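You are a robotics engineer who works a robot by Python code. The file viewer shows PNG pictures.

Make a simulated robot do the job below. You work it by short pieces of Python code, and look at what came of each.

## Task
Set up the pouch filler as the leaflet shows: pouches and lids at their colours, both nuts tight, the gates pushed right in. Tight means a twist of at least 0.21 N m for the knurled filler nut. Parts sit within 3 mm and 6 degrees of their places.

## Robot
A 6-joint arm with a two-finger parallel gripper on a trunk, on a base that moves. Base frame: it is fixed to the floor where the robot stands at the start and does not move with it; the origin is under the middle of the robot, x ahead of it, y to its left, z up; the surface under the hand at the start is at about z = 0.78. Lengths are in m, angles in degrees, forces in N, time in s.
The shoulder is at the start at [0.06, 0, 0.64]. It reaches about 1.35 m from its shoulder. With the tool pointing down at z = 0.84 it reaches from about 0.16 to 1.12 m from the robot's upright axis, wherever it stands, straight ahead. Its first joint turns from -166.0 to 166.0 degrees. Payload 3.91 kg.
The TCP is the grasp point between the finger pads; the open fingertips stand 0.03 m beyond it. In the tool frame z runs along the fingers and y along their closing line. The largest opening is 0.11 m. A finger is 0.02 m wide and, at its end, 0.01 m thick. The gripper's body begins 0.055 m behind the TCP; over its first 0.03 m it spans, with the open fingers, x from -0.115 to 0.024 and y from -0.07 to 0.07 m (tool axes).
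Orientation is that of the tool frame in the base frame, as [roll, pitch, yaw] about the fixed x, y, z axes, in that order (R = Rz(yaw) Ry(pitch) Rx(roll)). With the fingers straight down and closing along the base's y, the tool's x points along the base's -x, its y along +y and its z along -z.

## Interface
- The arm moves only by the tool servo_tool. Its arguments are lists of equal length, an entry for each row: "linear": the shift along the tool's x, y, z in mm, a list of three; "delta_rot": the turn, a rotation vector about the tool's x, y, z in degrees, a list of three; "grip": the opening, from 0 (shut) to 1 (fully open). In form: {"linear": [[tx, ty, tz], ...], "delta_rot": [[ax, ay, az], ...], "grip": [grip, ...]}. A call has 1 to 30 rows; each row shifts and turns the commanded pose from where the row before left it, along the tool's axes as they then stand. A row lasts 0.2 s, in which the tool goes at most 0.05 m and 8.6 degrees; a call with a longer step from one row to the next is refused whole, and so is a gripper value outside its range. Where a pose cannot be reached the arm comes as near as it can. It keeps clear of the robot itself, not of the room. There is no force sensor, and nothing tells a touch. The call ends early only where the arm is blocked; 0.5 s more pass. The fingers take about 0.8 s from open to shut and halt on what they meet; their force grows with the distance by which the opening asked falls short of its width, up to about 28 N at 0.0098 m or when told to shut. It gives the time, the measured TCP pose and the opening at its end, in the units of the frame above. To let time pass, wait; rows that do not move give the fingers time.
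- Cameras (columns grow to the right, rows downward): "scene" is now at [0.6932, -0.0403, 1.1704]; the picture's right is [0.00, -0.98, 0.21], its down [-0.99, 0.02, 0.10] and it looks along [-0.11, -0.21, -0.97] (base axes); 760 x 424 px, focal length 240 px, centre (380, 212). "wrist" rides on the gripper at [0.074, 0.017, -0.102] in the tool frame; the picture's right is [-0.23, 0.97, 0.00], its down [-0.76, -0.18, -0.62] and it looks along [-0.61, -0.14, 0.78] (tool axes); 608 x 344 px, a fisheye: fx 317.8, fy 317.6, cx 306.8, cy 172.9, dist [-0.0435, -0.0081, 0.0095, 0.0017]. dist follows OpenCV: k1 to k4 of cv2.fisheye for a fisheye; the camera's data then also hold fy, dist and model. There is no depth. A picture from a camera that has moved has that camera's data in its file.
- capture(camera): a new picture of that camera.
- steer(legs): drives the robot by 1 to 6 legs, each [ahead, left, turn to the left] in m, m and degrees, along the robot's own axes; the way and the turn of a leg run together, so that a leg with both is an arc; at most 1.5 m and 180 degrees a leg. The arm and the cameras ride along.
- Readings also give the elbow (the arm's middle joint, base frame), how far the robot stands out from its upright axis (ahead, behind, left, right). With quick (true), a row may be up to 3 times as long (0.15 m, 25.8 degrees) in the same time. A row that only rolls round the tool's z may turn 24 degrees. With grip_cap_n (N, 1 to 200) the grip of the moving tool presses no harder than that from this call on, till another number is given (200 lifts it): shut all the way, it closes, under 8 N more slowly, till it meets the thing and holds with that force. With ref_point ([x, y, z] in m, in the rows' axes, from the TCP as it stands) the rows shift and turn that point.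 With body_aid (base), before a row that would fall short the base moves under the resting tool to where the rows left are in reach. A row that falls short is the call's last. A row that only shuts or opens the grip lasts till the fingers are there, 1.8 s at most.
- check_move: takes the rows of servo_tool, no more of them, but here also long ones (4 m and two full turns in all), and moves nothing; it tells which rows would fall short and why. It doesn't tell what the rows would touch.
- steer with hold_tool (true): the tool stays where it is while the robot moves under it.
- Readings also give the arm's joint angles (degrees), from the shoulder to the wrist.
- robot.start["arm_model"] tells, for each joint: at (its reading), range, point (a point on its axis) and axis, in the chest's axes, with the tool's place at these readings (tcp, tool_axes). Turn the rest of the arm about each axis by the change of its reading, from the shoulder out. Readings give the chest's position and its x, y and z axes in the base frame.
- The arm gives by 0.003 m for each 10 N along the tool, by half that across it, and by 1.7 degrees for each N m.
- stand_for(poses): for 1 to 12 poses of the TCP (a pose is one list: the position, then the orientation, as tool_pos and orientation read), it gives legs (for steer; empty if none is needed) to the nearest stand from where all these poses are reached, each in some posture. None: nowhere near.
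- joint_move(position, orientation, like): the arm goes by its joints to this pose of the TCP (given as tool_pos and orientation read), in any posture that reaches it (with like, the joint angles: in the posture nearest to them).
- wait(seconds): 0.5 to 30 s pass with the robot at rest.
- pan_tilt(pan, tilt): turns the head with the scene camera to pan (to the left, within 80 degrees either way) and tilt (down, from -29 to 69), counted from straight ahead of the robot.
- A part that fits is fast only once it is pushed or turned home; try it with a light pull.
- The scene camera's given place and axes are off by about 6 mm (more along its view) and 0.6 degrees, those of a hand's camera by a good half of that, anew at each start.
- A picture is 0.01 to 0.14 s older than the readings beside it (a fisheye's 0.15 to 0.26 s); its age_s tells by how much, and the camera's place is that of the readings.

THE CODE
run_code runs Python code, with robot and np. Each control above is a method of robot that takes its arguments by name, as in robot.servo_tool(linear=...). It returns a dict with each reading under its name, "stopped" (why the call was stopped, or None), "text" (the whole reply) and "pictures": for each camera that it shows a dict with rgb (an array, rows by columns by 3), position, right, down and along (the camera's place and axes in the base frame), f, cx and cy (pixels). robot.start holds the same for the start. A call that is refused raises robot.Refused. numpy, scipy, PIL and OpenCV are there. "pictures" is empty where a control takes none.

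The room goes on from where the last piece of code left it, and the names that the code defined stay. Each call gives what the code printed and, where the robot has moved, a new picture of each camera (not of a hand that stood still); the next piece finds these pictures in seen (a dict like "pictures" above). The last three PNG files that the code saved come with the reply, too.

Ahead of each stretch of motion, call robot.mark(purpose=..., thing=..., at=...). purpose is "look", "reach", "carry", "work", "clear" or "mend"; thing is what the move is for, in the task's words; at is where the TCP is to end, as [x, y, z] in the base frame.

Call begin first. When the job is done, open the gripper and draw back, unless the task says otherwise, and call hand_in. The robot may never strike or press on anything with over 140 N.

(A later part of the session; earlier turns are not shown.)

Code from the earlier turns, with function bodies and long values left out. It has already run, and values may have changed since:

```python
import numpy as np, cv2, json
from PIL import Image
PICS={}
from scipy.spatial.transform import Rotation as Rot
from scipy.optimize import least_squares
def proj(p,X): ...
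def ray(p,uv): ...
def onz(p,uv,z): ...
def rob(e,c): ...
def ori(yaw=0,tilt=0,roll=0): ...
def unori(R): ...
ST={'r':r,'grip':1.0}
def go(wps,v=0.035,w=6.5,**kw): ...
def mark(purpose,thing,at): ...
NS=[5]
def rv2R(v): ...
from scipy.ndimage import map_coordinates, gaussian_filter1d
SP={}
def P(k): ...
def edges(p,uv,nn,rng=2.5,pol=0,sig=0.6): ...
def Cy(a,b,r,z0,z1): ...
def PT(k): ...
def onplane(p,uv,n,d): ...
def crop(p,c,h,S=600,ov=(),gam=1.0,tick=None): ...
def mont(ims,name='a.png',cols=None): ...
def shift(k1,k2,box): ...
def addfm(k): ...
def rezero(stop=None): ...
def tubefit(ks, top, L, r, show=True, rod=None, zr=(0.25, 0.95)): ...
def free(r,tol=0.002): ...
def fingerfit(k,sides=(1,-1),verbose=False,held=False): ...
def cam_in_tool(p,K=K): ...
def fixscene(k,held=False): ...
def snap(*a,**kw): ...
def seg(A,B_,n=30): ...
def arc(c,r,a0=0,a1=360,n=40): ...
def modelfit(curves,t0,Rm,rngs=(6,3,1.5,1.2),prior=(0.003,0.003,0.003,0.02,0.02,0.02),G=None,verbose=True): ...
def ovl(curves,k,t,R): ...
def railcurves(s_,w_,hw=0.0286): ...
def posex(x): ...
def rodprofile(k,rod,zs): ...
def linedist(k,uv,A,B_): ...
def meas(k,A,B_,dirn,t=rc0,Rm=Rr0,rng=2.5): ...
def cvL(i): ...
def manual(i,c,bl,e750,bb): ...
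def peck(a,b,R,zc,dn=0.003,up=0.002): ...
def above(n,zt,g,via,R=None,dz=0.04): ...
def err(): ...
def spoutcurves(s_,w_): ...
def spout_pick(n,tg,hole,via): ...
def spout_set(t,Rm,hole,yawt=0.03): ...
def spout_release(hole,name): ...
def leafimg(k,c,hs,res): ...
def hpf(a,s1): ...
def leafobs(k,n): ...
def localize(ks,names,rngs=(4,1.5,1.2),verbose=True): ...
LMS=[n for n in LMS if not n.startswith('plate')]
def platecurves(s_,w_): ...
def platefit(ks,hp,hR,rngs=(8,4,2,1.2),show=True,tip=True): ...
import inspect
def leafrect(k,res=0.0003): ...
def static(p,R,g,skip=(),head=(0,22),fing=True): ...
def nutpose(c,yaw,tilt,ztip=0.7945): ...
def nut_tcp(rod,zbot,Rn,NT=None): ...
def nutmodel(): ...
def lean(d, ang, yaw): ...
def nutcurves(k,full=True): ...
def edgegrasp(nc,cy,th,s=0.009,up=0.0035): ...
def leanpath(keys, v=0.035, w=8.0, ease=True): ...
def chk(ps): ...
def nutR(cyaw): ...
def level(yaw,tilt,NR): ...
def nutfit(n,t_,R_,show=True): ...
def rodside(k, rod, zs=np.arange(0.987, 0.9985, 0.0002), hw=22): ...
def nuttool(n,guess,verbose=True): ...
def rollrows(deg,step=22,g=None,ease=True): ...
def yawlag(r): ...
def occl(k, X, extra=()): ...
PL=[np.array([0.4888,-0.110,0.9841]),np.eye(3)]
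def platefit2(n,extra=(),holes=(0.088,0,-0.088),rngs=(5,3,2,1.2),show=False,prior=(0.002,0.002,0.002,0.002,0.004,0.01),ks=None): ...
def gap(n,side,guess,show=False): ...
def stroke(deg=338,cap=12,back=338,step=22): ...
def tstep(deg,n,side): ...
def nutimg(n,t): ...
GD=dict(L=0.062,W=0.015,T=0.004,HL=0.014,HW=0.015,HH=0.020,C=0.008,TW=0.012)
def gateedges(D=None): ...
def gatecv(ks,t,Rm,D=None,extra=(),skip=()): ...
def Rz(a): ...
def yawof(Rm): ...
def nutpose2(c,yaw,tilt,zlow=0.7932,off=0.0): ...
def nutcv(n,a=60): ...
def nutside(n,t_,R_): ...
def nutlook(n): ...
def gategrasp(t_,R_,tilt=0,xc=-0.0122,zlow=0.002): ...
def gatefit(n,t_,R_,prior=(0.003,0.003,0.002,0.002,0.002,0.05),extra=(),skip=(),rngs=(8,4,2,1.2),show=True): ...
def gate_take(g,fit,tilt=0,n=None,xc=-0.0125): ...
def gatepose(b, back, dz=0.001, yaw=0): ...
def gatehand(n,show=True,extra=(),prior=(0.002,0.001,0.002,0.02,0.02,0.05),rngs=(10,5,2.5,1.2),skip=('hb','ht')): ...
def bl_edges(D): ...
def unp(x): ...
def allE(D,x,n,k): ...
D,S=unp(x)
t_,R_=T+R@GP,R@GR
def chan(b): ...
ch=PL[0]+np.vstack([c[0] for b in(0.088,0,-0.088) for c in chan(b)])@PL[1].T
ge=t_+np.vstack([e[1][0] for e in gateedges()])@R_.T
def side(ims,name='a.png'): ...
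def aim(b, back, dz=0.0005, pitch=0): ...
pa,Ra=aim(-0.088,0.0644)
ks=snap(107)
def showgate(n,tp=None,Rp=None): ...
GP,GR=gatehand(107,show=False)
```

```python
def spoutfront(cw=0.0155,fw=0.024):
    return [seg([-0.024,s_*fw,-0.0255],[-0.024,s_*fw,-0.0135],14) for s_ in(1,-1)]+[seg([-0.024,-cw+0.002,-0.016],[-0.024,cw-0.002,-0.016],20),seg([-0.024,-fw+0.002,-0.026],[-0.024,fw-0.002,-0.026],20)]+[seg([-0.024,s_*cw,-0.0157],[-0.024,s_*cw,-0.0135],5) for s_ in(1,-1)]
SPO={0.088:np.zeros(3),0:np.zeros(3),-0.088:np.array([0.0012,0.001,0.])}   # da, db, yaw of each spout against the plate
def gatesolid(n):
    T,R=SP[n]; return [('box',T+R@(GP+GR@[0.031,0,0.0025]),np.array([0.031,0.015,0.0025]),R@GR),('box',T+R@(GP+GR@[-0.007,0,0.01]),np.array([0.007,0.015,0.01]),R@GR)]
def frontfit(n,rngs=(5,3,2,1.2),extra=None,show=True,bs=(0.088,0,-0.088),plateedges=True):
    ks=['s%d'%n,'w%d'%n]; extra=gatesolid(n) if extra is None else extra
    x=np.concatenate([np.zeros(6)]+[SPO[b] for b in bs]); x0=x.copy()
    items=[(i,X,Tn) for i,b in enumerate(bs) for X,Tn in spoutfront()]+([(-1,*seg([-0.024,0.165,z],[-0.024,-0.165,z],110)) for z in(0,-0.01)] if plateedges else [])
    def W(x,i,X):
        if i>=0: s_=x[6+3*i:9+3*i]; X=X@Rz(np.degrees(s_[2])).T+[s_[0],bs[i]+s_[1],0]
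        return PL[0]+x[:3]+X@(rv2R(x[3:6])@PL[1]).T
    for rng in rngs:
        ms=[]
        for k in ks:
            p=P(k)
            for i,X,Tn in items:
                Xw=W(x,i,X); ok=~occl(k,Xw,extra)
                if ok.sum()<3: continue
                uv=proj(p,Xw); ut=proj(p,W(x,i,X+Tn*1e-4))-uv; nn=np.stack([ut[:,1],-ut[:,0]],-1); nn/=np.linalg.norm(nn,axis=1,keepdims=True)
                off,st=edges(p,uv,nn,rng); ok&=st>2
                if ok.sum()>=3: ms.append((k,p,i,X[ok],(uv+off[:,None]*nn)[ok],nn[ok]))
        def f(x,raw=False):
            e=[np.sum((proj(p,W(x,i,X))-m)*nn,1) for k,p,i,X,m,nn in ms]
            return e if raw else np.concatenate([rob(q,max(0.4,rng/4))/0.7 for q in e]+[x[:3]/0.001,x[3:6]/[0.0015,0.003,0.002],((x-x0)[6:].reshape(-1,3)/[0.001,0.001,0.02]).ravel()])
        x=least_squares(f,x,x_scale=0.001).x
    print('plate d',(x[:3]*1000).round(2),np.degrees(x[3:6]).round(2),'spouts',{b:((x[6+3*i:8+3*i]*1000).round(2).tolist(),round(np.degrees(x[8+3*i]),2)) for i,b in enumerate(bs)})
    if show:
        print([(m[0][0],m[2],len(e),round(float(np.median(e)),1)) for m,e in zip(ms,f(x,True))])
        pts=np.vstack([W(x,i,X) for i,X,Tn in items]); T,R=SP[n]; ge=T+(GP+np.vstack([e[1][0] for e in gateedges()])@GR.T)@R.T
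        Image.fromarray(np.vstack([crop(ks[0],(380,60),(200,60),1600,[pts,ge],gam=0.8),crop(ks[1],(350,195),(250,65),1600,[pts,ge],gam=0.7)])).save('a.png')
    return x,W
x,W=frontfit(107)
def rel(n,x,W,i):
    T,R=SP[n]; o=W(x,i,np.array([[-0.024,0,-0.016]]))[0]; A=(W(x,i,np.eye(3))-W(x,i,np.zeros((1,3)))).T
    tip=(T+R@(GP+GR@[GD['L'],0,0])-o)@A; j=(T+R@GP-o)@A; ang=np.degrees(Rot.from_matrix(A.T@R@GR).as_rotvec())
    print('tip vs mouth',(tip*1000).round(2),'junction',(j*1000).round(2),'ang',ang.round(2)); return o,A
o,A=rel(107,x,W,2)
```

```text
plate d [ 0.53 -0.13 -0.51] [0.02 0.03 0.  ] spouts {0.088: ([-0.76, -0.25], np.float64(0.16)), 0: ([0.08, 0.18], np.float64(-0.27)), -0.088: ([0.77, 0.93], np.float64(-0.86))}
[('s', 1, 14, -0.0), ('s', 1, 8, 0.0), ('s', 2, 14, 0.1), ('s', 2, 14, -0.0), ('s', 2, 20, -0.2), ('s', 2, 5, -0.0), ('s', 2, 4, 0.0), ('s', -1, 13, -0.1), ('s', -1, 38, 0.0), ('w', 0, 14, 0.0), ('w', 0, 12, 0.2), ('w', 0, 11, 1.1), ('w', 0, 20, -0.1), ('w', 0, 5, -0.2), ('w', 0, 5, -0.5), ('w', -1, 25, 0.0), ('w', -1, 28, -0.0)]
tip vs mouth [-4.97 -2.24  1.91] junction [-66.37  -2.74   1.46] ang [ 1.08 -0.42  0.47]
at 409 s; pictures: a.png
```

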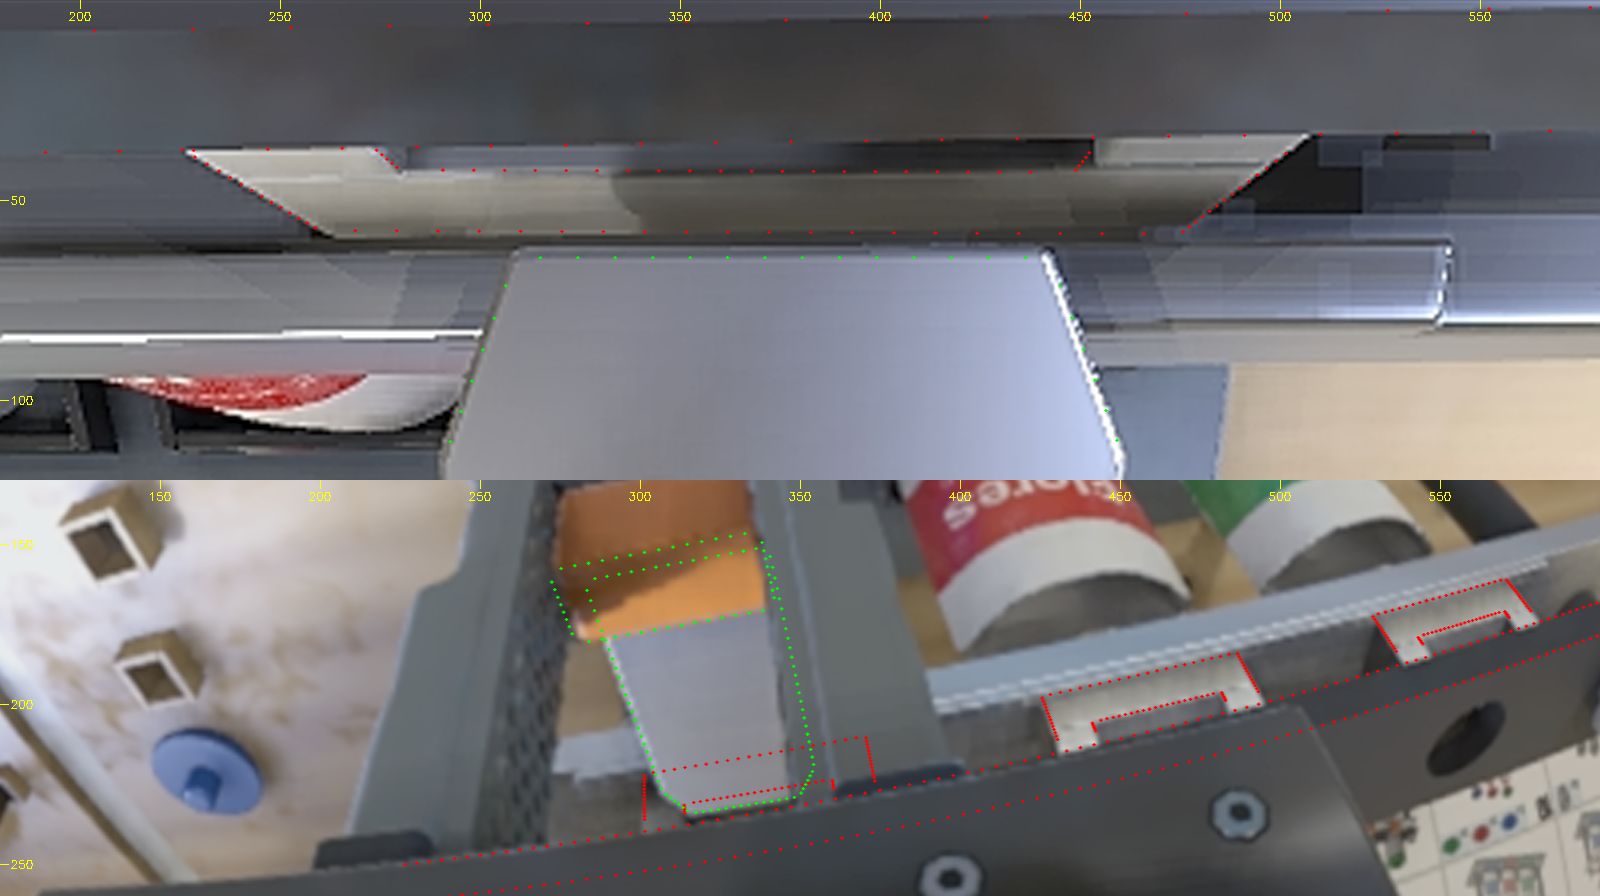

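```python
def z(k,c,h=12,S=440,gam=0.8): return crop(k,c,h,S,gam=gam,tick=4)
mont([z('s107',c) for c in[(292,114),(460,114),(310,64),(442,64),(318,346),(437,346),(276,42),(454,40)]],'a.png',4)
mont([z('s84',(110,132),14),z('s84',(300,128),14),z('s84',(418,126),14),z('s84',(300,250),14),z('s89',(80,240),28),z('s89',(195,240),28),z('s89',(40,240),28),z('s89',(240,235),28)],'b.png',4)
```

```text
at 409 s; pictures: a.png, b.png
```

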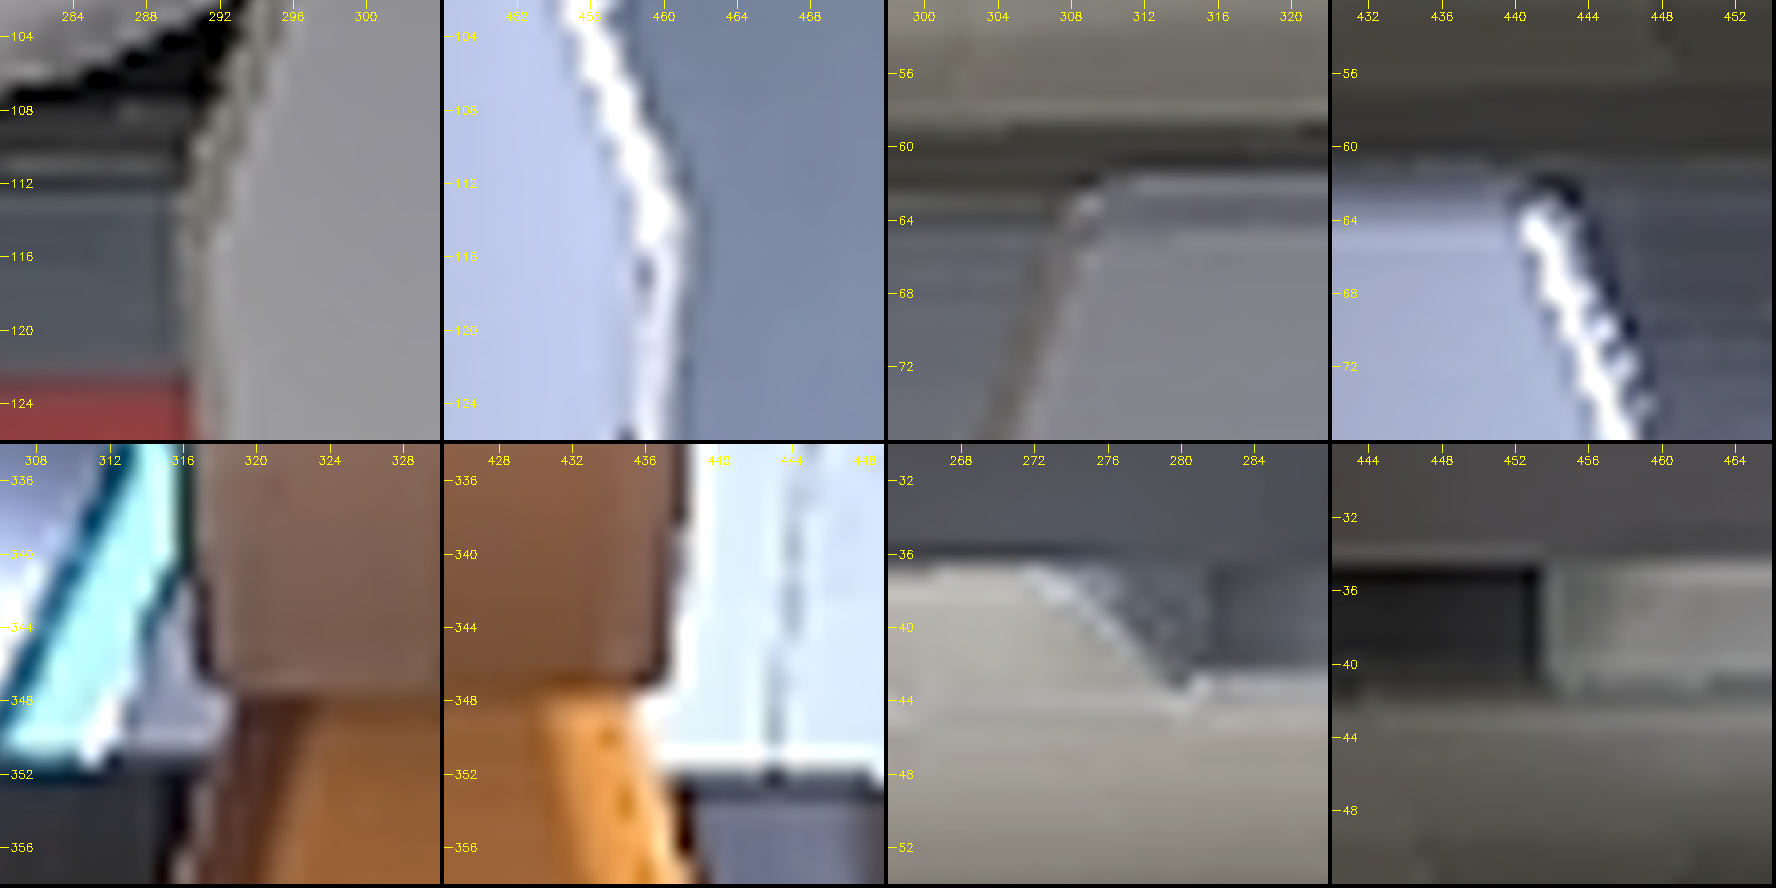

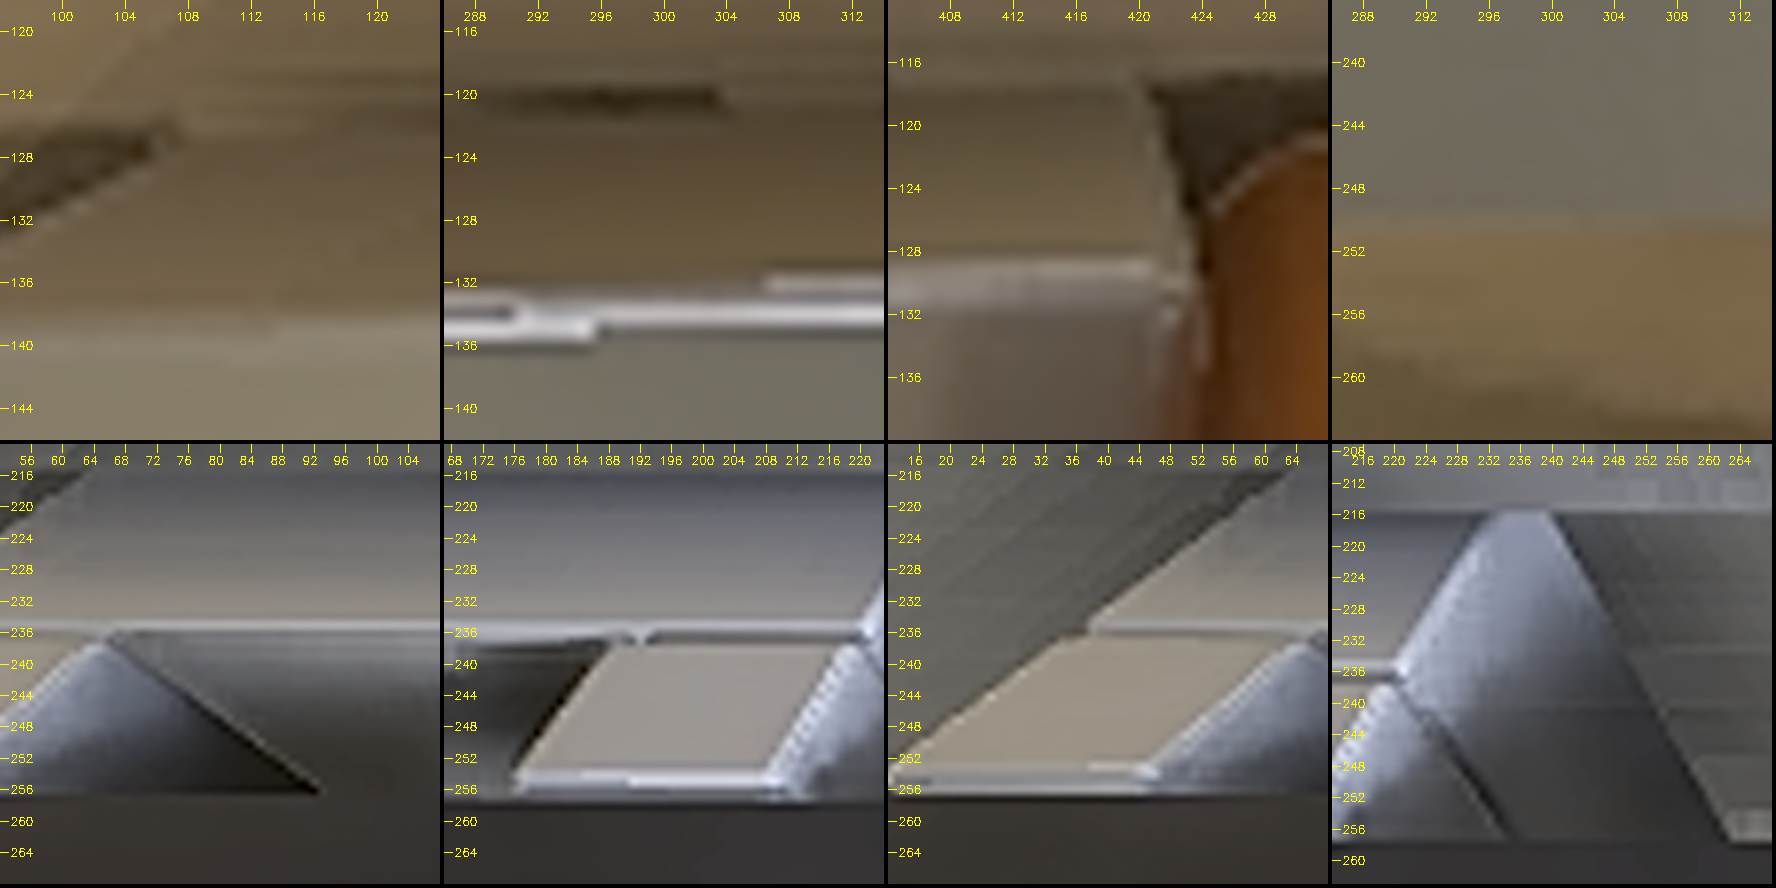

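```python
t_,R_=S[84]; p=P('s84'); nrm=R_[:,1]
for uv in[(300,121.3),(300,132.3),(418,117.5),(418,128.3),(110,126),(110,138)]:
    print(uv,round(onplane(p,uv,nrm,nrm@t_-0.015)[2],5))
p=P('s89'); tp,Rp=platefit2(89,[Cy(0.4888,-0.2622,0.0145,0.987,1.004)])
for uv,da in[((200,236.3),0.0252),((200,256.5),0.0252),((200,257.3),0.024),((200,215.5),0.0252)]: print(uv,((onplane(p,uv,np.array([1.,0,0]),tp[0]+da)-tp)*1000).round(2))
def widthdepth(p,uL,uR,R,w=0.030):
    a,b=ray(p,uL),ray(p,uR); z=R[:,2]; a=a/(a@z); b=b/(b@z); d=w/abs((a-b)@R[:,1]); return p['position']+d*(a+b)/2
p=P('s107')
print(widthdepth(p,(289.6,116),(461.0,116),np.diag([1,1,-1.])),widthdepth(p,(317.4,344),(437.7,344),np.diag([1,1,-1.])))
print('model',(SP[107][0]+(GP+np.array([[0.054,0,0.0045],[0.001,0,0.0045]])@GR.T)@SP[107][1].T).round(4))
```

```text
(300, 121.3) 0.79334
(300, 132.3) 0.79736
(418, 117.5) 0.79334
(418, 128.3) 0.79723
(110, 126) 0.79275
(110, 138) 0.79731
plate [ 0.4896 -0.1098  0.9838] [-0.01  0.09 -0.1 ] holeL [0.4899 0.0423 0.9837] holeR [ 0.4894 -0.2619  0.9838]
(200, 236.3) [  25.2  -107.11  -15.41]
(200, 256.5) [  25.2  -110.43   -9.2 ]
(200, 257.3) [  24.   -109.49   -9.82]
(200, 215.5) [  25.2  -103.1   -22.91]
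[ 0.45353356 -0.19911973  0.97428883] [ 0.40069581 -0.19883799  0.97361837]
model [[ 0.454  -0.1993  0.974 ]
 [ 0.401  -0.1989  0.9737]]
at 409 s; pictures: none, as the robot has not moved
```

```python
def outer_edge(p,uv,nn,rng):
    g=p['rgb'].astype(np.float32); ts=np.arange(-rng-1.5,rng+1.51,0.1); tt=np.stack([-nn[:,1],nn[:,0]],-1); pr=0
    for d in(-1.5,-0.5,0.5,1.5):
        q=(uv+d*tt)[:,None,:]+ts[None,:,None]*nn[:,None,:]; pr=pr+cv2.remap(g,q[...,0].astype(np.float32),q[...,1].astype(np.float32),cv2.INTER_CUBIC)/4
    gr=np.linalg.norm(gaussian_filter1d(pr,4,axis=1,order=1),axis=-1)*10; out=np.zeros(len(uv)); ok=np.zeros(len(uv),bool); m=abs(ts)<=rng
    for i,a in enumerate(gr):
        pk=np.where((a[1:-1]>a[:-2])&(a[1:-1]>=a[2:])&m[1:-1])[0]+1
        if len(pk)==0: continue
        mx=a[pk].max(); pk=pk[a[pk]>0.6*mx]
        if mx>6: out[i]=ts[pk[-1]]; ok[i]=True
    return out,ok
def bladefit(n,xmax=0.053,tip=True,rngs=(6,3,1.5),show=False,L=0.062):
    global GP,GR
    k='s%d'%n; p=PT(k); items=[]
    for s_ in(1,-1): X,Tn=seg([0.002,s_*0.015,0.0045],[xmax,s_*0.015,0.0045],40); items.append((X,np.tile([0,s_,0.],(40,1))))
    if tip: items.append((seg([L,-0.009,0.0045],[L,0.009,0.0045],20)[0],np.tile([1.,0,0],(20,1))))
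    X=np.vstack([i[0] for i in items]); N=np.vstack([i[1] for i in items]); Tn=np.cross(N,[0,0,1.]); x=np.zeros(6); R0g=GR.copy()
    XJ=seg([0,-0.011,0.005],[0,0.011,0.005],16)[0]; roll0=Rot.from_matrix(ori(yawof(np.eye(3)),TILT)@GR).as_rotvec()[0]
    W=lambda x,X: GP+x[:3]+X@(R0g@rv2R(x[3:])).T
    for rng in rngs:
        uv=proj(p,W(x,X)); ut=proj(p,W(x,X+Tn*1e-4))-uv; nn=np.stack([ut[:,1],-ut[:,0]],-1); nn/=np.linalg.norm(nn,axis=1,keepdims=True); nn*=np.sign(np.sum((proj(p,W(x,X+N*1e-4))-uv)*nn,1))[:,None]
        off,ok=outer_edge(p,uv,nn,rng); m=uv+off[:,None]*nn
        uj=proj(p,W(x,XJ)); nj=np.tile([0,1.],(len(XJ),1)); oj,sj=edges(p,uj,nj,rng); mj=uj+oj[:,None]*nj
        def f(x,raw=False):
            e=np.sum((proj(p,W(x,X))-m)*nn,1); ej=(proj(p,W(x,XJ))-mj)[:,1]
            return (e,ej) if raw else np.concatenate([rob(e[ok],max(0.4,rng/4))/0.7,rob(ej,0.5)/1.5,x[:3]/[0.002,0.001,0.002],[(x[3]+roll0)/0.003],x[4:]/0.05])
        x=least_squares(f,x,x_scale=0.001).x
    e,ej=f(x,True); GP,GR=GP+x[:3],R0g@rv2R(x[3:])
    print('blade in hand',(GP*1000).round(2),'tip',((GP+GR@[0.062,0,0])*1000).round(2),'rot',np.degrees(Rot.from_matrix(ori(0,TILT)@GR).as_rotvec()).round(2),'res',[round(float(np.median(abs(q))),2) for q in(e[:40][ok[:40]],e[40:80][ok[40:80]],e[80:][ok[80:]] if tip else [0],ej)],ok.sum())
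TILT=0; GD.update(W=0.015,L=0.062)
bladefit(107)
def spoutfront(cw=0.016,fw=0.024):
    return [seg([-0.023,s_*fw,-0.0250],[-0.023,s_*fw,-0.0135],14) for s_ in(1,-1)]+[seg([-0.024,-cw+0.002,-0.0162],[-0.024,cw-0.002,-0.0162],20),seg([-0.024,-fw+0.003,-0.0257],[-0.024,fw-0.003,-0.0257],20)]
SPO={0.088:np.array([-0.0005,0,0]),0:np.array([0.0003,0.0002,0]),-0.088:np.array([0.0008,0.001,0.])}
src_=inspect.getsource(frontfit).replace('[0.001,0.001,0.02]','[0.001,0.001,0.005]'); exec(src_)
x,W=frontfit(107); o,A=rel(107,x,W,2)
p=P('s107'); print((onz(p,(281.3,43),o[2])-o)*1000,(onz(p,(453.4,41.3),o[2])-o)*1000)
```

```text
blade in hand [-12.78   0.1   32.75] tip [-74.74   0.67  34.78] rot [0.01 1.87 0.52] res [0.47, 0.1, 0.13, 0.22] 100
plate d [ 0.32 -0.27 -0.06] [-0.1  -0.03  0.  ] spouts {0.088: ([-1.37, -0.02], np.float64(0.08)), 0: ([-0.7, 0.99], np.float64(-0.09)), -0.088: ([0.67, -0.04], np.float64(0.08))}
[('s', 1, 11, -0.0), ('s', 1, 6, 3.6), ('s', 2, 10, -0.2), ('s', 2, 12, 0.1), ('s', 2, 19, 0.1), ('s', -1, 9, 0.0), ('s', -1, 39, -0.0), ('w', 0, 14, -0.1), ('w', 0, 13, 0.1), ('w', 0, 11, -0.6), ('w', 0, 20, 0.1), ('w', -1, 25, 0.1), ('w', -1, 26, 0.0)]
tip vs mouth [-4.23 -0.53  1.57] junction [-66.23  -0.07   1.17] ang [ 0.37 -0.36 -0.42]
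[ 0.26224559 16.54887562  0.        ] [  0.122291   -14.69717668   0.        ]
at 409 s; pictures: a.png
```

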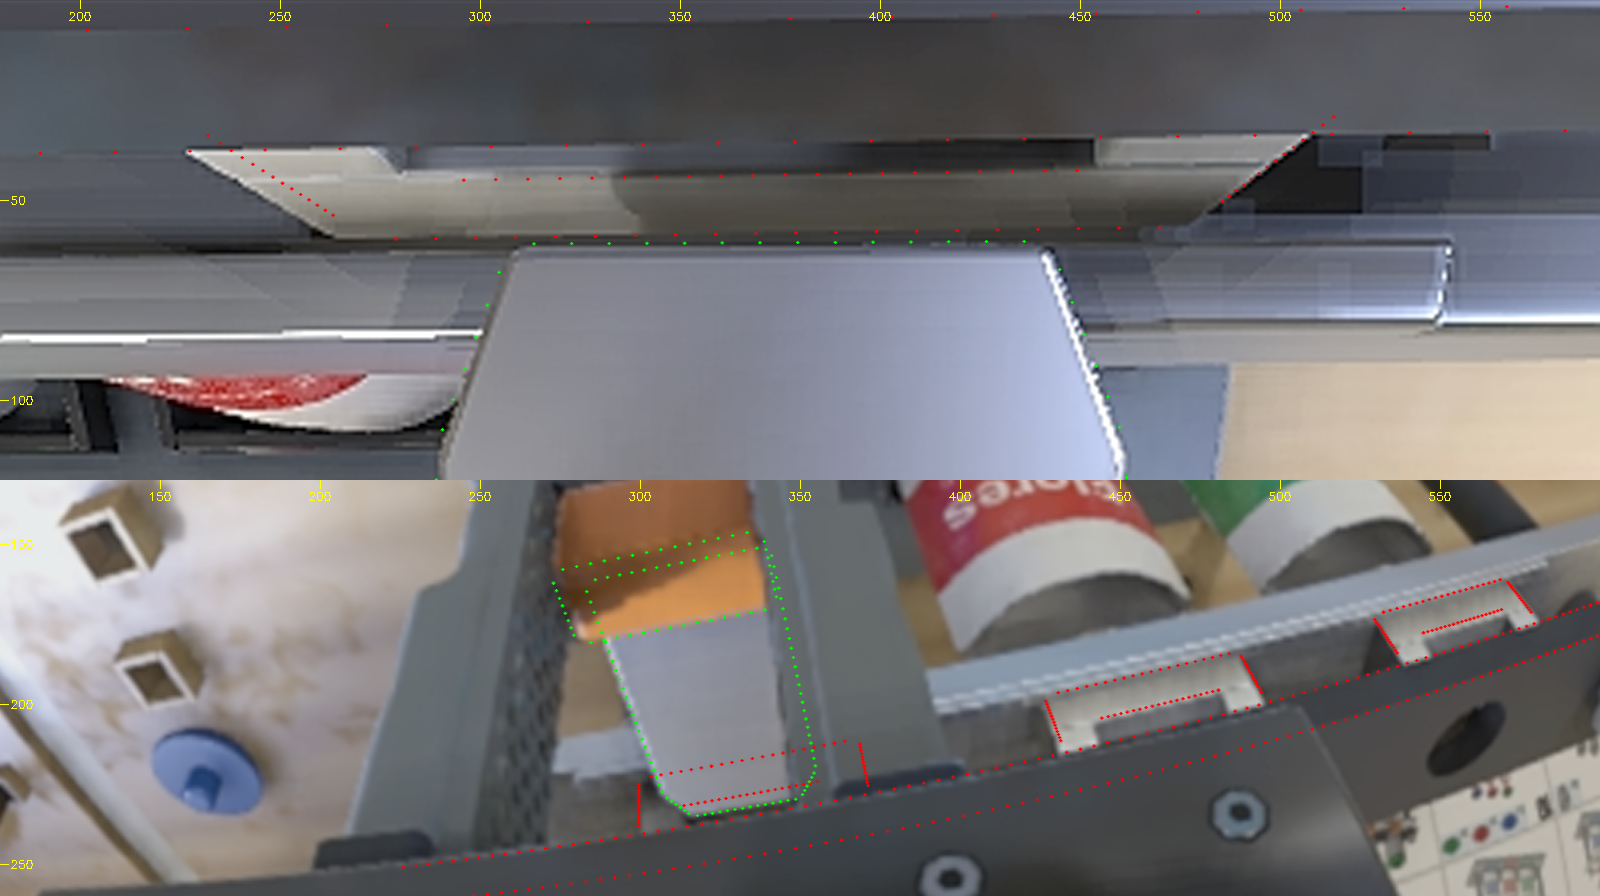

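```python
PL[0]=np.array([0.4894,-0.1103,0.9840])
def edgefit(n,extra=None,rngs=(4,2,1.2),show=True):
    ks=['s%d'%n,'w%d'%n]; extra=gatesolid(n) if extra is None else extra; extra=extra+[Cy(0.4892,0.0416,0.0145,0.984,1.0),Cy(0.4888,-0.263,0.0145,0.984,1.0)]; cv=[]
    base=[seg([-0.024,0.168,z],[-0.024,-0.168,z],170) for z in(0,-0.01)]+[seg([0.024,0.168,0],[0.024,-0.168,0],120)]+[arc([0,y,0],0.0133,0,360,30) for y in(0.088,0,-0.088)]+[seg([-0.022,sy*0.170,0],[0.022,sy*0.170,0],24) for sy in(1,-1)]
    for k in ks:
        for X,Tn in base:
            Wd=PL[0]+X@PL[1].T; ok=~occl(k,Wd,extra+[('box',PL[0]+[0,0,-0.005],np.array([0.0228,0.168,0.004]),PL[1])])
            if ok.sum()>3: cv.append((k,(X[ok],Tn[ok])))
    t,Rm=modelfit(cv,PL[0],PL[1],rngs=rngs,prior=(0.001,0.001,0.001,0.0006,0.002,0.003),verbose=show); return t,Rm,cv
tp,Rp,cv=edgefit(107); print(tp,np.degrees(Rot.from_matrix(Rp).as_rotvec()))
def rel2(n,tp,Rp,b):
    T,R=SP[n]; o=tp+Rp@[-0.024,b,-0.016]; tip=(T+R@(GP+GR@[0.062,0,0])-o)@Rp; j=(T+R@GP-o)@Rp; ang=np.degrees(Rot.from_matrix(Rp.T@R@GR).as_rotvec())
    print('tip vs plate edge/floor',(tip*1000).round(2),'junction',(j*1000).round(2),'ang',ang.round(2)); return o,tip,j,ang
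o,tip,j,ang=rel2(107,tp,Rp,-0.088)
print((onz(p,(281.3,43),o[2])-o)*1000,(onz(p,(453.4,41.3),o[2])-o)*1000)
side([crop('w107',(540,200),(66,45),1000,[ovl(cv,'w107',tp,Rp)],gam=0.6)])
```

```text
fit dx [ 0.3   0.38 -0.27] [-0.01  0.08  0.  ] [('s107', 27, -0.1, 0.17), ('s107', 59, 0.0, 0.16), ('w107', 38, -0.0, 0.07), ('w107', 41, -0.1, 0.12), ('w107', 23, 0.2, 0.15), ('w107', 30, -0.1, 0.13)]
[ 0.48970177 -0.10991595  0.98372675] [-0.00683592  0.0754476  -0.05899048]
tip vs plate edge/floor [-3.72 -1.28  2.07] junction [-65.72  -0.91   1.56] ang [ 0.28 -0.47 -0.34]
[ 0.92893417 15.9807453   0.        ] [  0.78758148 -15.57744335   0.        ]
at 409 s; pictures: a.png
```

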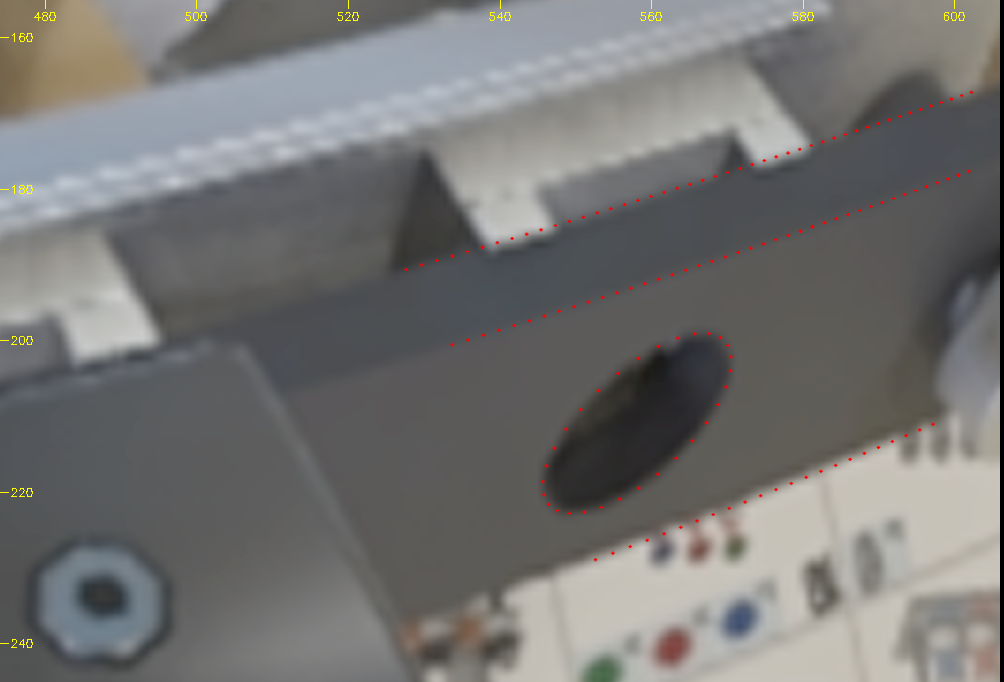

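```python
def gmove(tip,ang,want,v=0.002,rot=1.0):
    # shift the blade tip (plate axes) to 'want' and take out the blade's angles
    T,R=SP[NS[0]]; tw=T+R@(GP+GR@[0.062,0,0]); dR=rv2R(-np.radians(ang)*rot); d=PL[1]@(np.array(want)-tip)
    Tn=tw+d+dR@(T-tw); return ST['p']+(Tn-T),dR@ST['R']
pa,Ra=gmove(tip,ang,[-0.0008,0.0002,0.0005]); print((pa-ST['p'])*1000)
go([(pa,Ra,0)],v=0.002,w=1)
def glook(n,b,xmax=0.053,tipv=True):
    ks=snap(n); localize(ks,LMS); bladefit(n,xmax=xmax,tip=tipv); tp,Rp,cv=edgefit(n); print('plate',tp.round(4)); o,tip,j,ang=rel2(n,tp,Rp,b)
    ch=tp+np.vstack([c[0] for c in chan(b)])@Rp.T; T,R=SP[n]; ge=T+(GP+np.vstack([e[1][0] for e in gateedges()])@GR.T)@R.T
    r0=int(np.clip(proj(P(ks[0]),o)[1],60,360))
    Image.fromarray(np.vstack([crop(ks[0],(380,r0),(200,60),1600,[ch,ge],gam=0.8),crop(ks[1],(350,195),(250,65),1600,[ovl(cv,ks[1],tp,Rp)] if any(k==ks[1] for k,_ in cv) else [],gam=0.7)])).save('a.png')
    return o,tip,j,ang
o,tip,j,ang=glook(108,-0.088)
```

```text
[ 3.18245168  1.18563663 -0.94767899]
t=409.4 tcp [ 0.389  -0.1978  1.0012] ypr [-0.3  1.8  0.3] err_mm [ 0.  -0.8  0.4] w 0.0289 J [48.4, -20.1, 0.0, 115.6, 1.2, 83.3, -33.4] 
pics ['s108', 'w108'] pose [ 0.3896 -0.1976  1.0011] [-0.34  1.74  0.33] vs cmd [ 0.6 -0.6  0.2] w 0.0289 head [0.1, 21.9]
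loc 108 3 bad [] vs read [-0.1  0.1 -0.5] [-0.02  0.03  0.01] vs cmd [ 0.4 -0.5 -0.3]
blade in hand [-12.79   0.17  32.56] tip [-74.75   0.62  34.92] rot [0.   2.18 0.41] res [0.41, 0.07, 0.07, 0.8] 100
fit dx [ 0.31  0.48 -0.21] [-0.    0.03 -0.05] [('s108', 44, 0.0, 0.09), ('s108', 59, 0.0, 0.21), ('w108', 39, 0.0, 0.06), ('w108', 42, -0.1, 0.15), ('w108', 24, 0.1, 0.15), ('w108', 30, -0.1, 0.11)]
plate [ 0.4897 -0.1098  0.9838]
tip vs plate edge/floor [-0.35  0.62  0.07] junction [-62.34   0.41   0.53] ang [0.31 0.43 0.2 ]
at 410 s; pictures: scene, wrist, a.png
```

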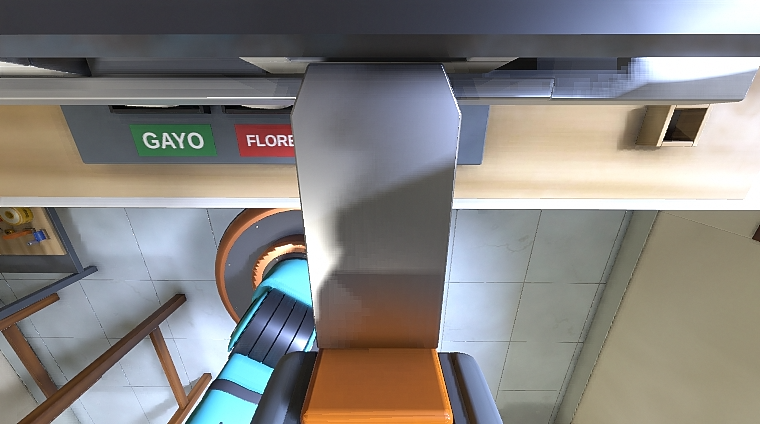

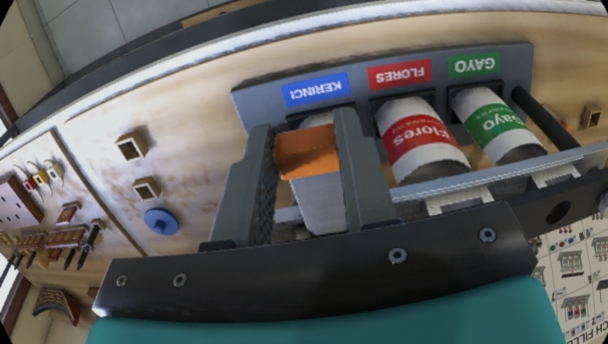

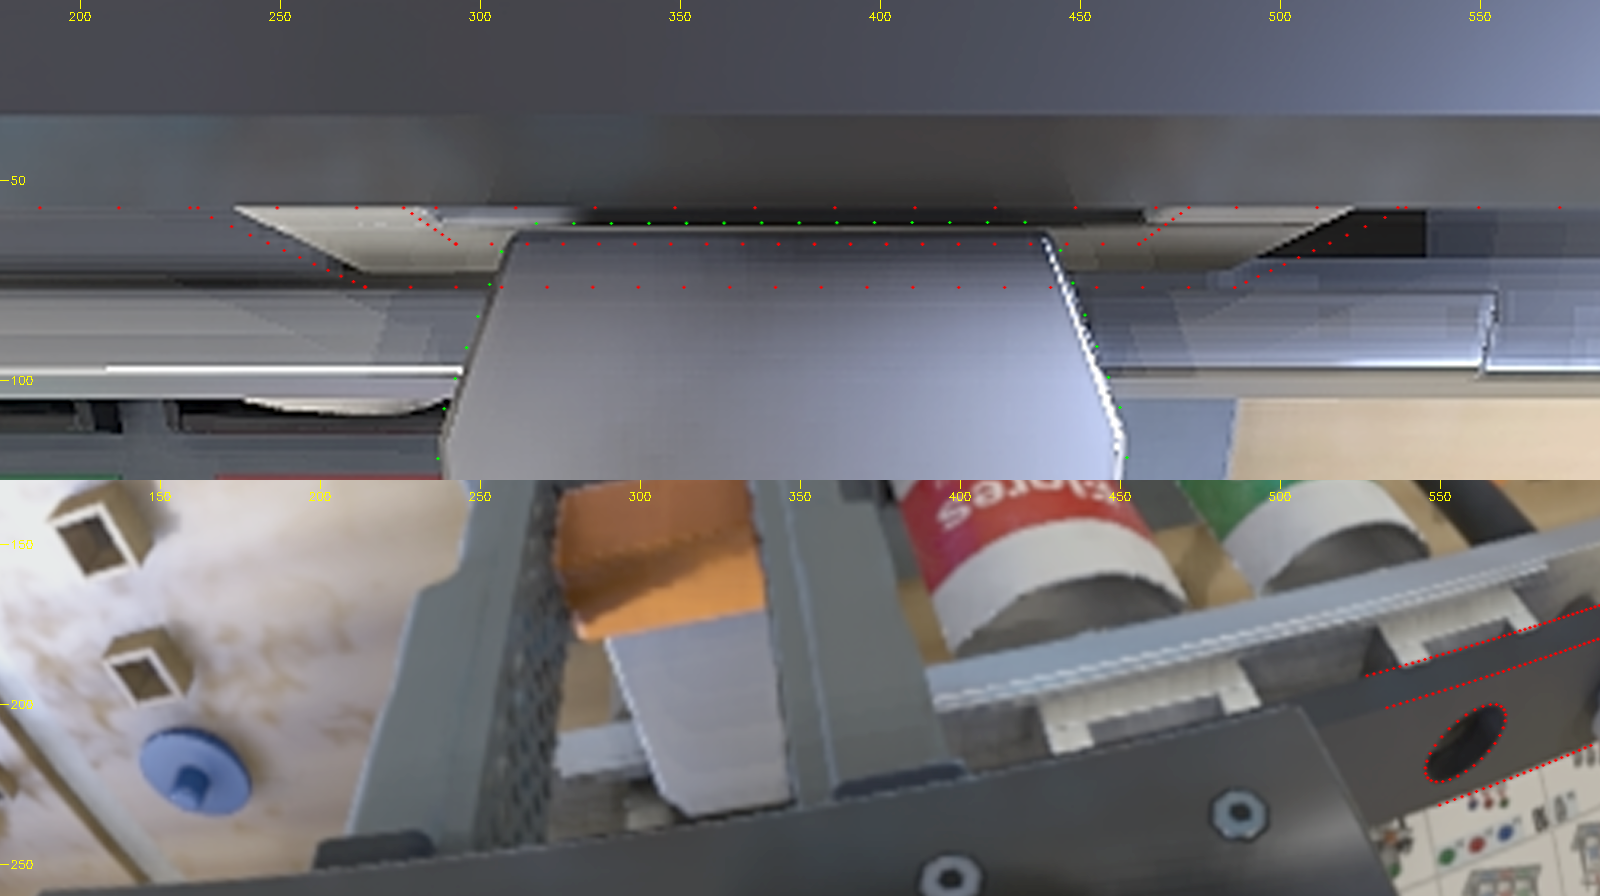

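```python
p0=ST['p'].copy()
go([(p0+[0.0008,-0.0002,0.00035],None,0),(p0+[0.0033,-0.0002,0.00035],None,0)],v=0.0015)
o,tip,j,ang=glook(109,-0.088,tipv=False)
print(shift('s108','s109',(300,330,455,420)))
```

```text
t=410.9 tcp [ 0.3921 -0.1975  0.9998] ypr [-0.3  1.8  0.3] err_mm [-0.2 -0.4 -1.4] w 0.0289 J [48.2, -20.0, 0.0, 115.5, 1.2, 83.2, -33.2] 
pics ['s109', 'w109'] pose [ 0.3922 -0.1977  1.0001] [-0.31  1.7   0.3 ] vs cmd [-0.1 -0.5 -1.1] w 0.0289 head [0.1, 21.9]
loc 109 3 bad [] vs read [-0.2  0.1 -0. ] [0.01 0.   0.01] vs cmd [-0.3 -0.4 -1.1]
Traceback (most recent call last):
  File "code191", line 3, in <module>
    o,tip,j,ang=glook(109,-0.088,tipv=False)
                ~~~~~^^^^^^^^^^^^^^^^^^^^^^^
  File "code190", line 8, in glook
    ks=snap(n); localize(ks,LMS); bladefit(n,xmax=xmax,tip=tipv); tp,Rp,cv=edgefit(n); print('plate',tp.round(4)); o,tip,j,ang=rel2(n,tp,Rp,b)
                                  ~~~~~~~~^^^^^^^^^^^^^^^^^^^^^^
  File "code188", line 29, in bladefit
    print('blade in hand',(GP*1000).round(2),'tip',((GP+GR@[0.062,0,0])*1000).round(2),'rot',np.degrees(Rot.from_matrix(ori(0,TILT)@GR).as_rotvec()).round(2),'res',[round(float(np.median(abs(q))),2) for q in(e[:40][ok[:40]],e[40:80][ok[40:80]],e[80:][ok[80:]] if tip else [0],ej)],ok.sum())
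                                                                                                                                                                                           ~~~^^^
TypeError: bad operand type for abs(): 'list'
at 411 s; pictures: scene, wrist
```

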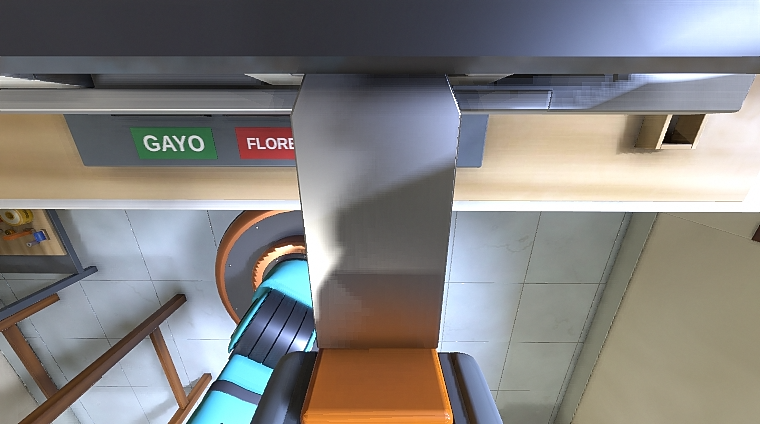

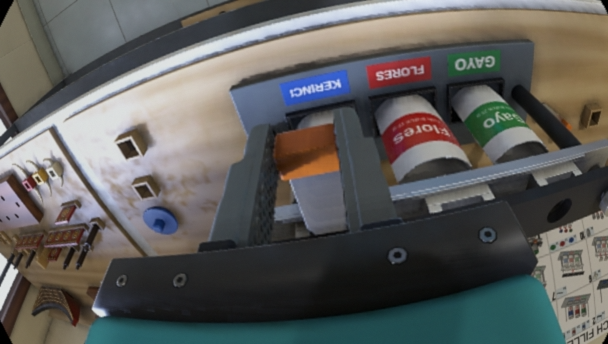

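```python
exec(inspect.getsource(bladefit).replace("if tip else [0]","if tip else np.zeros(1)"))
def gmeas(n,b,xmax=0.053,tipv=True):
    ks=['s%d'%n,'w%d'%n]; bladefit(n,xmax=xmax,tip=tipv); tp,Rp,cv=edgefit(n); print('plate',tp.round(4)); o,tip,j,ang=rel2(n,tp,Rp,b)
    ch=tp+np.vstack([c[0] for c in chan(b)])@Rp.T; T,R=SP[n]; ge=T+(GP+np.vstack([e[1][0] for e in gateedges()])@GR.T)@R.T
    r0=int(np.clip(proj(P(ks[0]),o)[1],60,360))
    Image.fromarray(np.vstack([crop(ks[0],(380,r0),(200,60),1600,[ch,ge],gam=0.8),crop(ks[1],(350,195),(250,65),1600,[ovl(cv,ks[1],tp,Rp)] if any(k==ks[1] for k,_ in cv) else [],gam=0.7)])).save('a.png')
    return o,tip,j,ang
def glook(n,b,xmax=0.053,tipv=True):
    ks=snap(n); localize(ks,LMS); return gmeas(n,b,xmax,tipv)
o,tip,j,ang=gmeas(109,-0.088,tipv=False)
def cols(k,rows=(116,200,280,344)):
    p=PICS[k]; out=[]
    for r_ in rows:
        l=289.6+(r_-116)*(317.4-289.6)/228; rr=461+(r_-116)*(437.7-461)/228
        g=p['rgb'][r_-1:r_+2].astype(float).mean(0); gr=np.linalg.norm(gaussian_filter1d(g,0.7,axis=0,order=1),axis=1); o_=[]
        for c_ in(l,rr):
            i=np.arange(int(c_)-2,int(c_)+4); w_=gr[i]**2; o_.append(round(float((i*w_).sum()/w_.sum()),2))
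        out.append(o_)
    return out
for k in('s106','s107','s108','s109'): print(k,cols(k))
```

```text
blade in hand [-13.45   0.14  32.57] tip [-75.4    0.67  34.93] rot [-0.01  2.18  0.49] res [0.31, 0.17, 0.0, 0.23] 80
fit dx [-0.12 -0.34  0.24] [-0.    0.08  0.22] [('s109', 15, 0.0, 0.35), ('s109', 47, 0.1, 0.39), ('w109', 36, -0.0, 0.09), ('w109', 43, -0.2, 0.27), ('w109', 24, 0.2, 0.2), ('w109', 30, -0.2, 0.19)]
plate [ 0.4893 -0.1106  0.9842]
tip vs plate edge/floor [ 2.96  1.59 -0.87] junction [-59.04   1.55  -0.44] ang [0.29 0.4  0.04]
s106 [[290.32, 460.82], [300.47, 451.09], [309.22, 444.43], [316.18, 437.66]]
s107 [[290.45, 460.93], [299.83, 452.35], [309.26, 444.37], [316.45, 437.56]]
s108 [[290.37, 460.88], [299.83, 452.23], [309.31, 444.39], [316.33, 437.65]]
s109 [[290.16, 459.9], [299.97, 452.51], [309.31, 444.42], [316.36, 437.66]]
at 411 s; pictures: a.png
```

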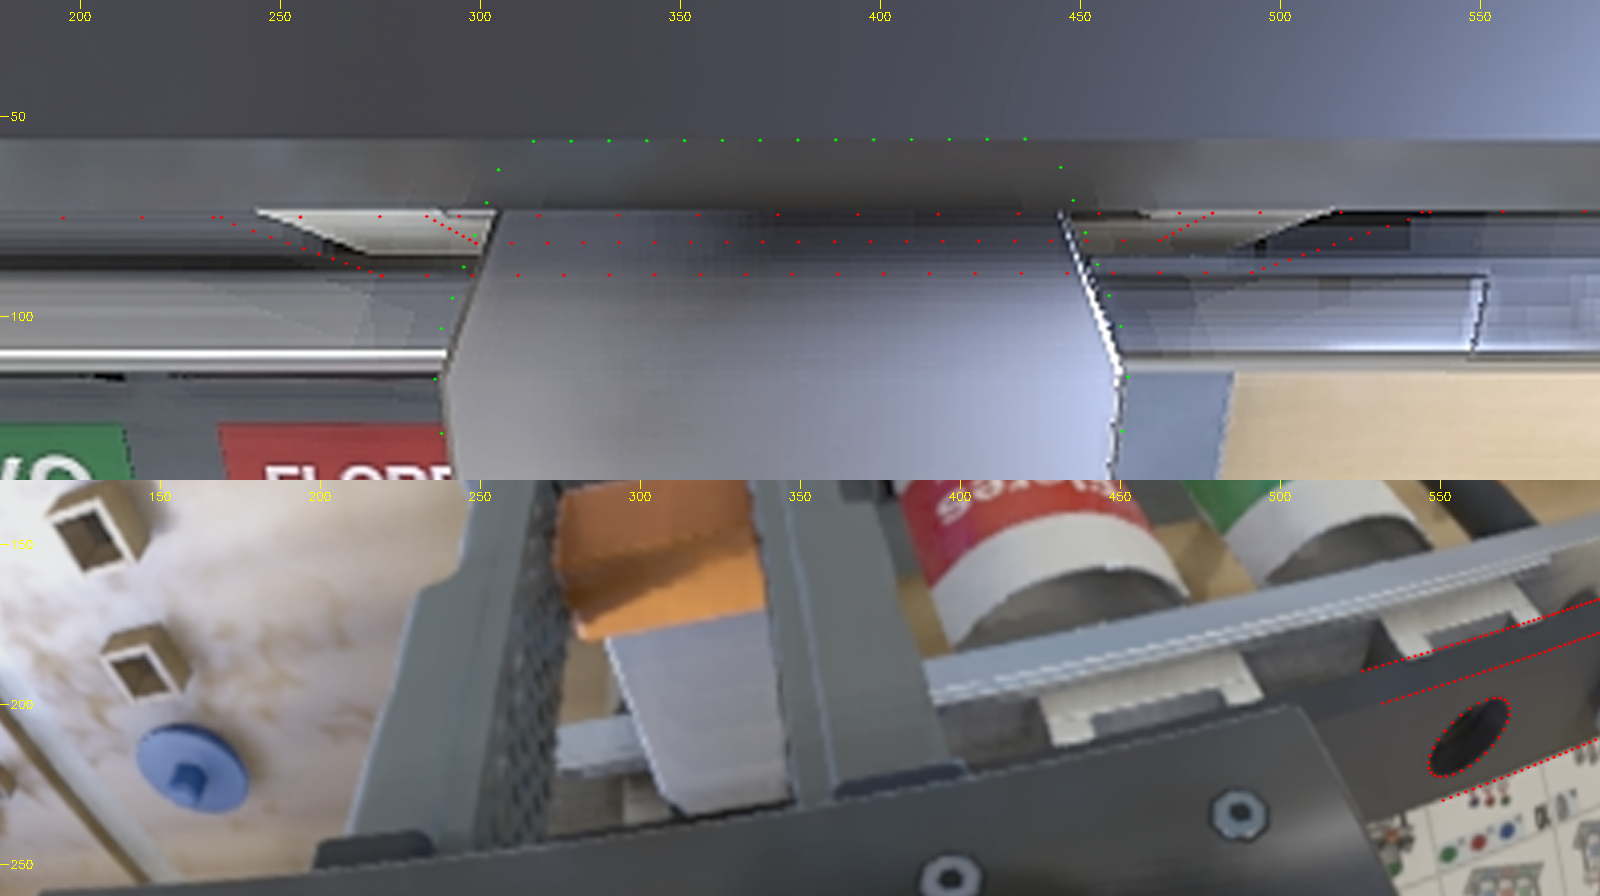

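```python
def prof(k,c0,c1,r0,r1):
    g=cv2.cvtColor(PICS[k]['rgb'],cv2.COLOR_RGB2GRAY).astype(float)[r0:r1,c0:c1].mean(1); d=np.gradient(g); a=abs(d); out=[]
    for i in range(1,len(a)-1):
        if a[i]>a[i-1] and a[i]>=a[i+1] and a[i]>3: out.append((round(r0+i+0.5*(a[i-1]-a[i+1])/(a[i-1]-2*a[i]+a[i+1]),2),int(d[i])))
    return out
for k in('s107','s108','s109'):
    print(k,'left',prof(k,293,298,5,120)); print('   mid',prof(k,360,390,5,70)); print('   plate',prof(k,150,170,5,120))
for k,rows in(('s108',[(63,0.9725),(60.5,0.968),(72.8,0.958),(56.7,0.974),(33.5,0.984)]),('s109',[(63,0.9720),(75.3,0.968),(84.5,0.958),(73.5,0.974),(55.5,0.984)])):
    print(k,[round(onz(P(k),(376,r_),z_)[0],5) for r_,z_ in rows])
```

```text
s107 left [(np.float64(36.54), 17), (np.float64(38.83), 3), (np.float64(42.6), 27), (np.float64(45.07), -10), (np.float64(49.35), -4), (np.float64(51.28), -4), (np.float64(53.95), -10), (np.float64(55.96), -9), (np.float64(58.89), -17), (np.float64(62.24), 16), (np.float64(65.1), 7), (np.float64(71.01), 3), (np.float64(72.93), 3), (np.float64(77.99), -7), (np.float64(81.99), 84), (np.float64(84.05), -79), (np.float64(88.0), 12), (np.float64(92.34), -5), (np.float64(95.98), -9), (np.float64(100.13), -8), (np.float64(102.0), 10), (np.float64(104.78), 10), (np.float64(107.78), 3), (np.float64(110.81), 4)]
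   mid [(np.float64(41.41), -5), (np.float64(43.65), 12), (np.float64(57.81), -7), (np.float64(61.34), 22), (np.float64(64.1), 23)]
   plate [(np.float64(38.26), 8), (np.float64(47.38), -5), (np.float64(54.95), 3), (np.float64(57.2), -5), (np.float64(60.66), -6), (np.float64(65.0), 19), (np.float64(70.87), 3), (np.float64(75.67), -5), (np.float64(84.02), 71), (np.float64(85.98), -63), (np.float64(92.82), -4), (np.float64(95.26), 11), (np.float64(100.09), 4), (np.float64(103.81), -9), (np.float64(107.08), -64), (np.float64(112.8), 21), (np.float64(114.89), -8)]
s108 left [(np.float64(56.97), 17), (np.float64(59.05), 25), (np.float64(67.81), -10), (np.float64(72.81), -27), (np.float64(77.38), 12), (np.float64(79.65), 9), (np.float64(82.84), 3), (np.float64(96.22), 47), (np.float64(97.86), -52), (np.float64(106.06), 5), (np.float64(108.41), 3), (np.float64(111.37), 4)]
   mid [(np.float64(33.68), -5), (np.float64(56.9), -7), (np.float64(61.11), 26), (np.float64(62.82), -21), (np.float64(64.96), 7)]
   plate [(np.float64(33.99), 9), (np.float64(60.14), -5), (np.float64(68.32), -5), (np.float64(71.83), -8), (np.float64(75.14), -6), (np.float64(77.18), 24), (np.float64(79.95), 13), (np.float64(82.9), 3), (np.float64(88.6), -5), (np.float64(96.94), 40), (np.float64(98.92), -36), (np.float64(106.62), -86), (np.float64(109.05), 17), (np.float64(113.36), 10), (np.float64(118.3), 6)]
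s109 left [(np.float64(55.87), 8), (np.float64(71.02), -3), (np.float64(73.1), 46), (np.float64(75.93), 22), (np.float64(77.97), -11), (np.float64(80.72), -8), (np.float64(84.46), -32), (np.float64(89.41), 9), (np.float64(91.07), 12), (np.float64(106.26), 4), (np.float64(108.56), 4), (np.float64(111.3), 4)]
   mid []
   plate [(np.float64(55.88), 17), (np.float64(73.02), -6), (np.float64(78.22), -6), (np.float64(80.47), -5), (np.float64(82.26), -5), (np.float64(84.57), -8), (np.float64(89.09), 21), (np.float64(90.73), 17), (np.float64(94.75), 4), (np.float64(97.6), 4), (np.float64(100.04), -3), (np.float64(108.17), 62), (np.float64(109.94), -63), (np.float64(113.82), -60), (np.float64(115.94), 21)]
s108 [np.float64(0.46498), np.float64(0.46635), np.float64(0.46626), np.float64(0.46552), np.float64(0.46551)]
s109 [np.float64(0.4676), np.float64(0.46653), np.float64(0.46651), np.float64(0.46572), np.float64(0.46578)]
at 411 s; pictures: none, as the robot has not moved
```

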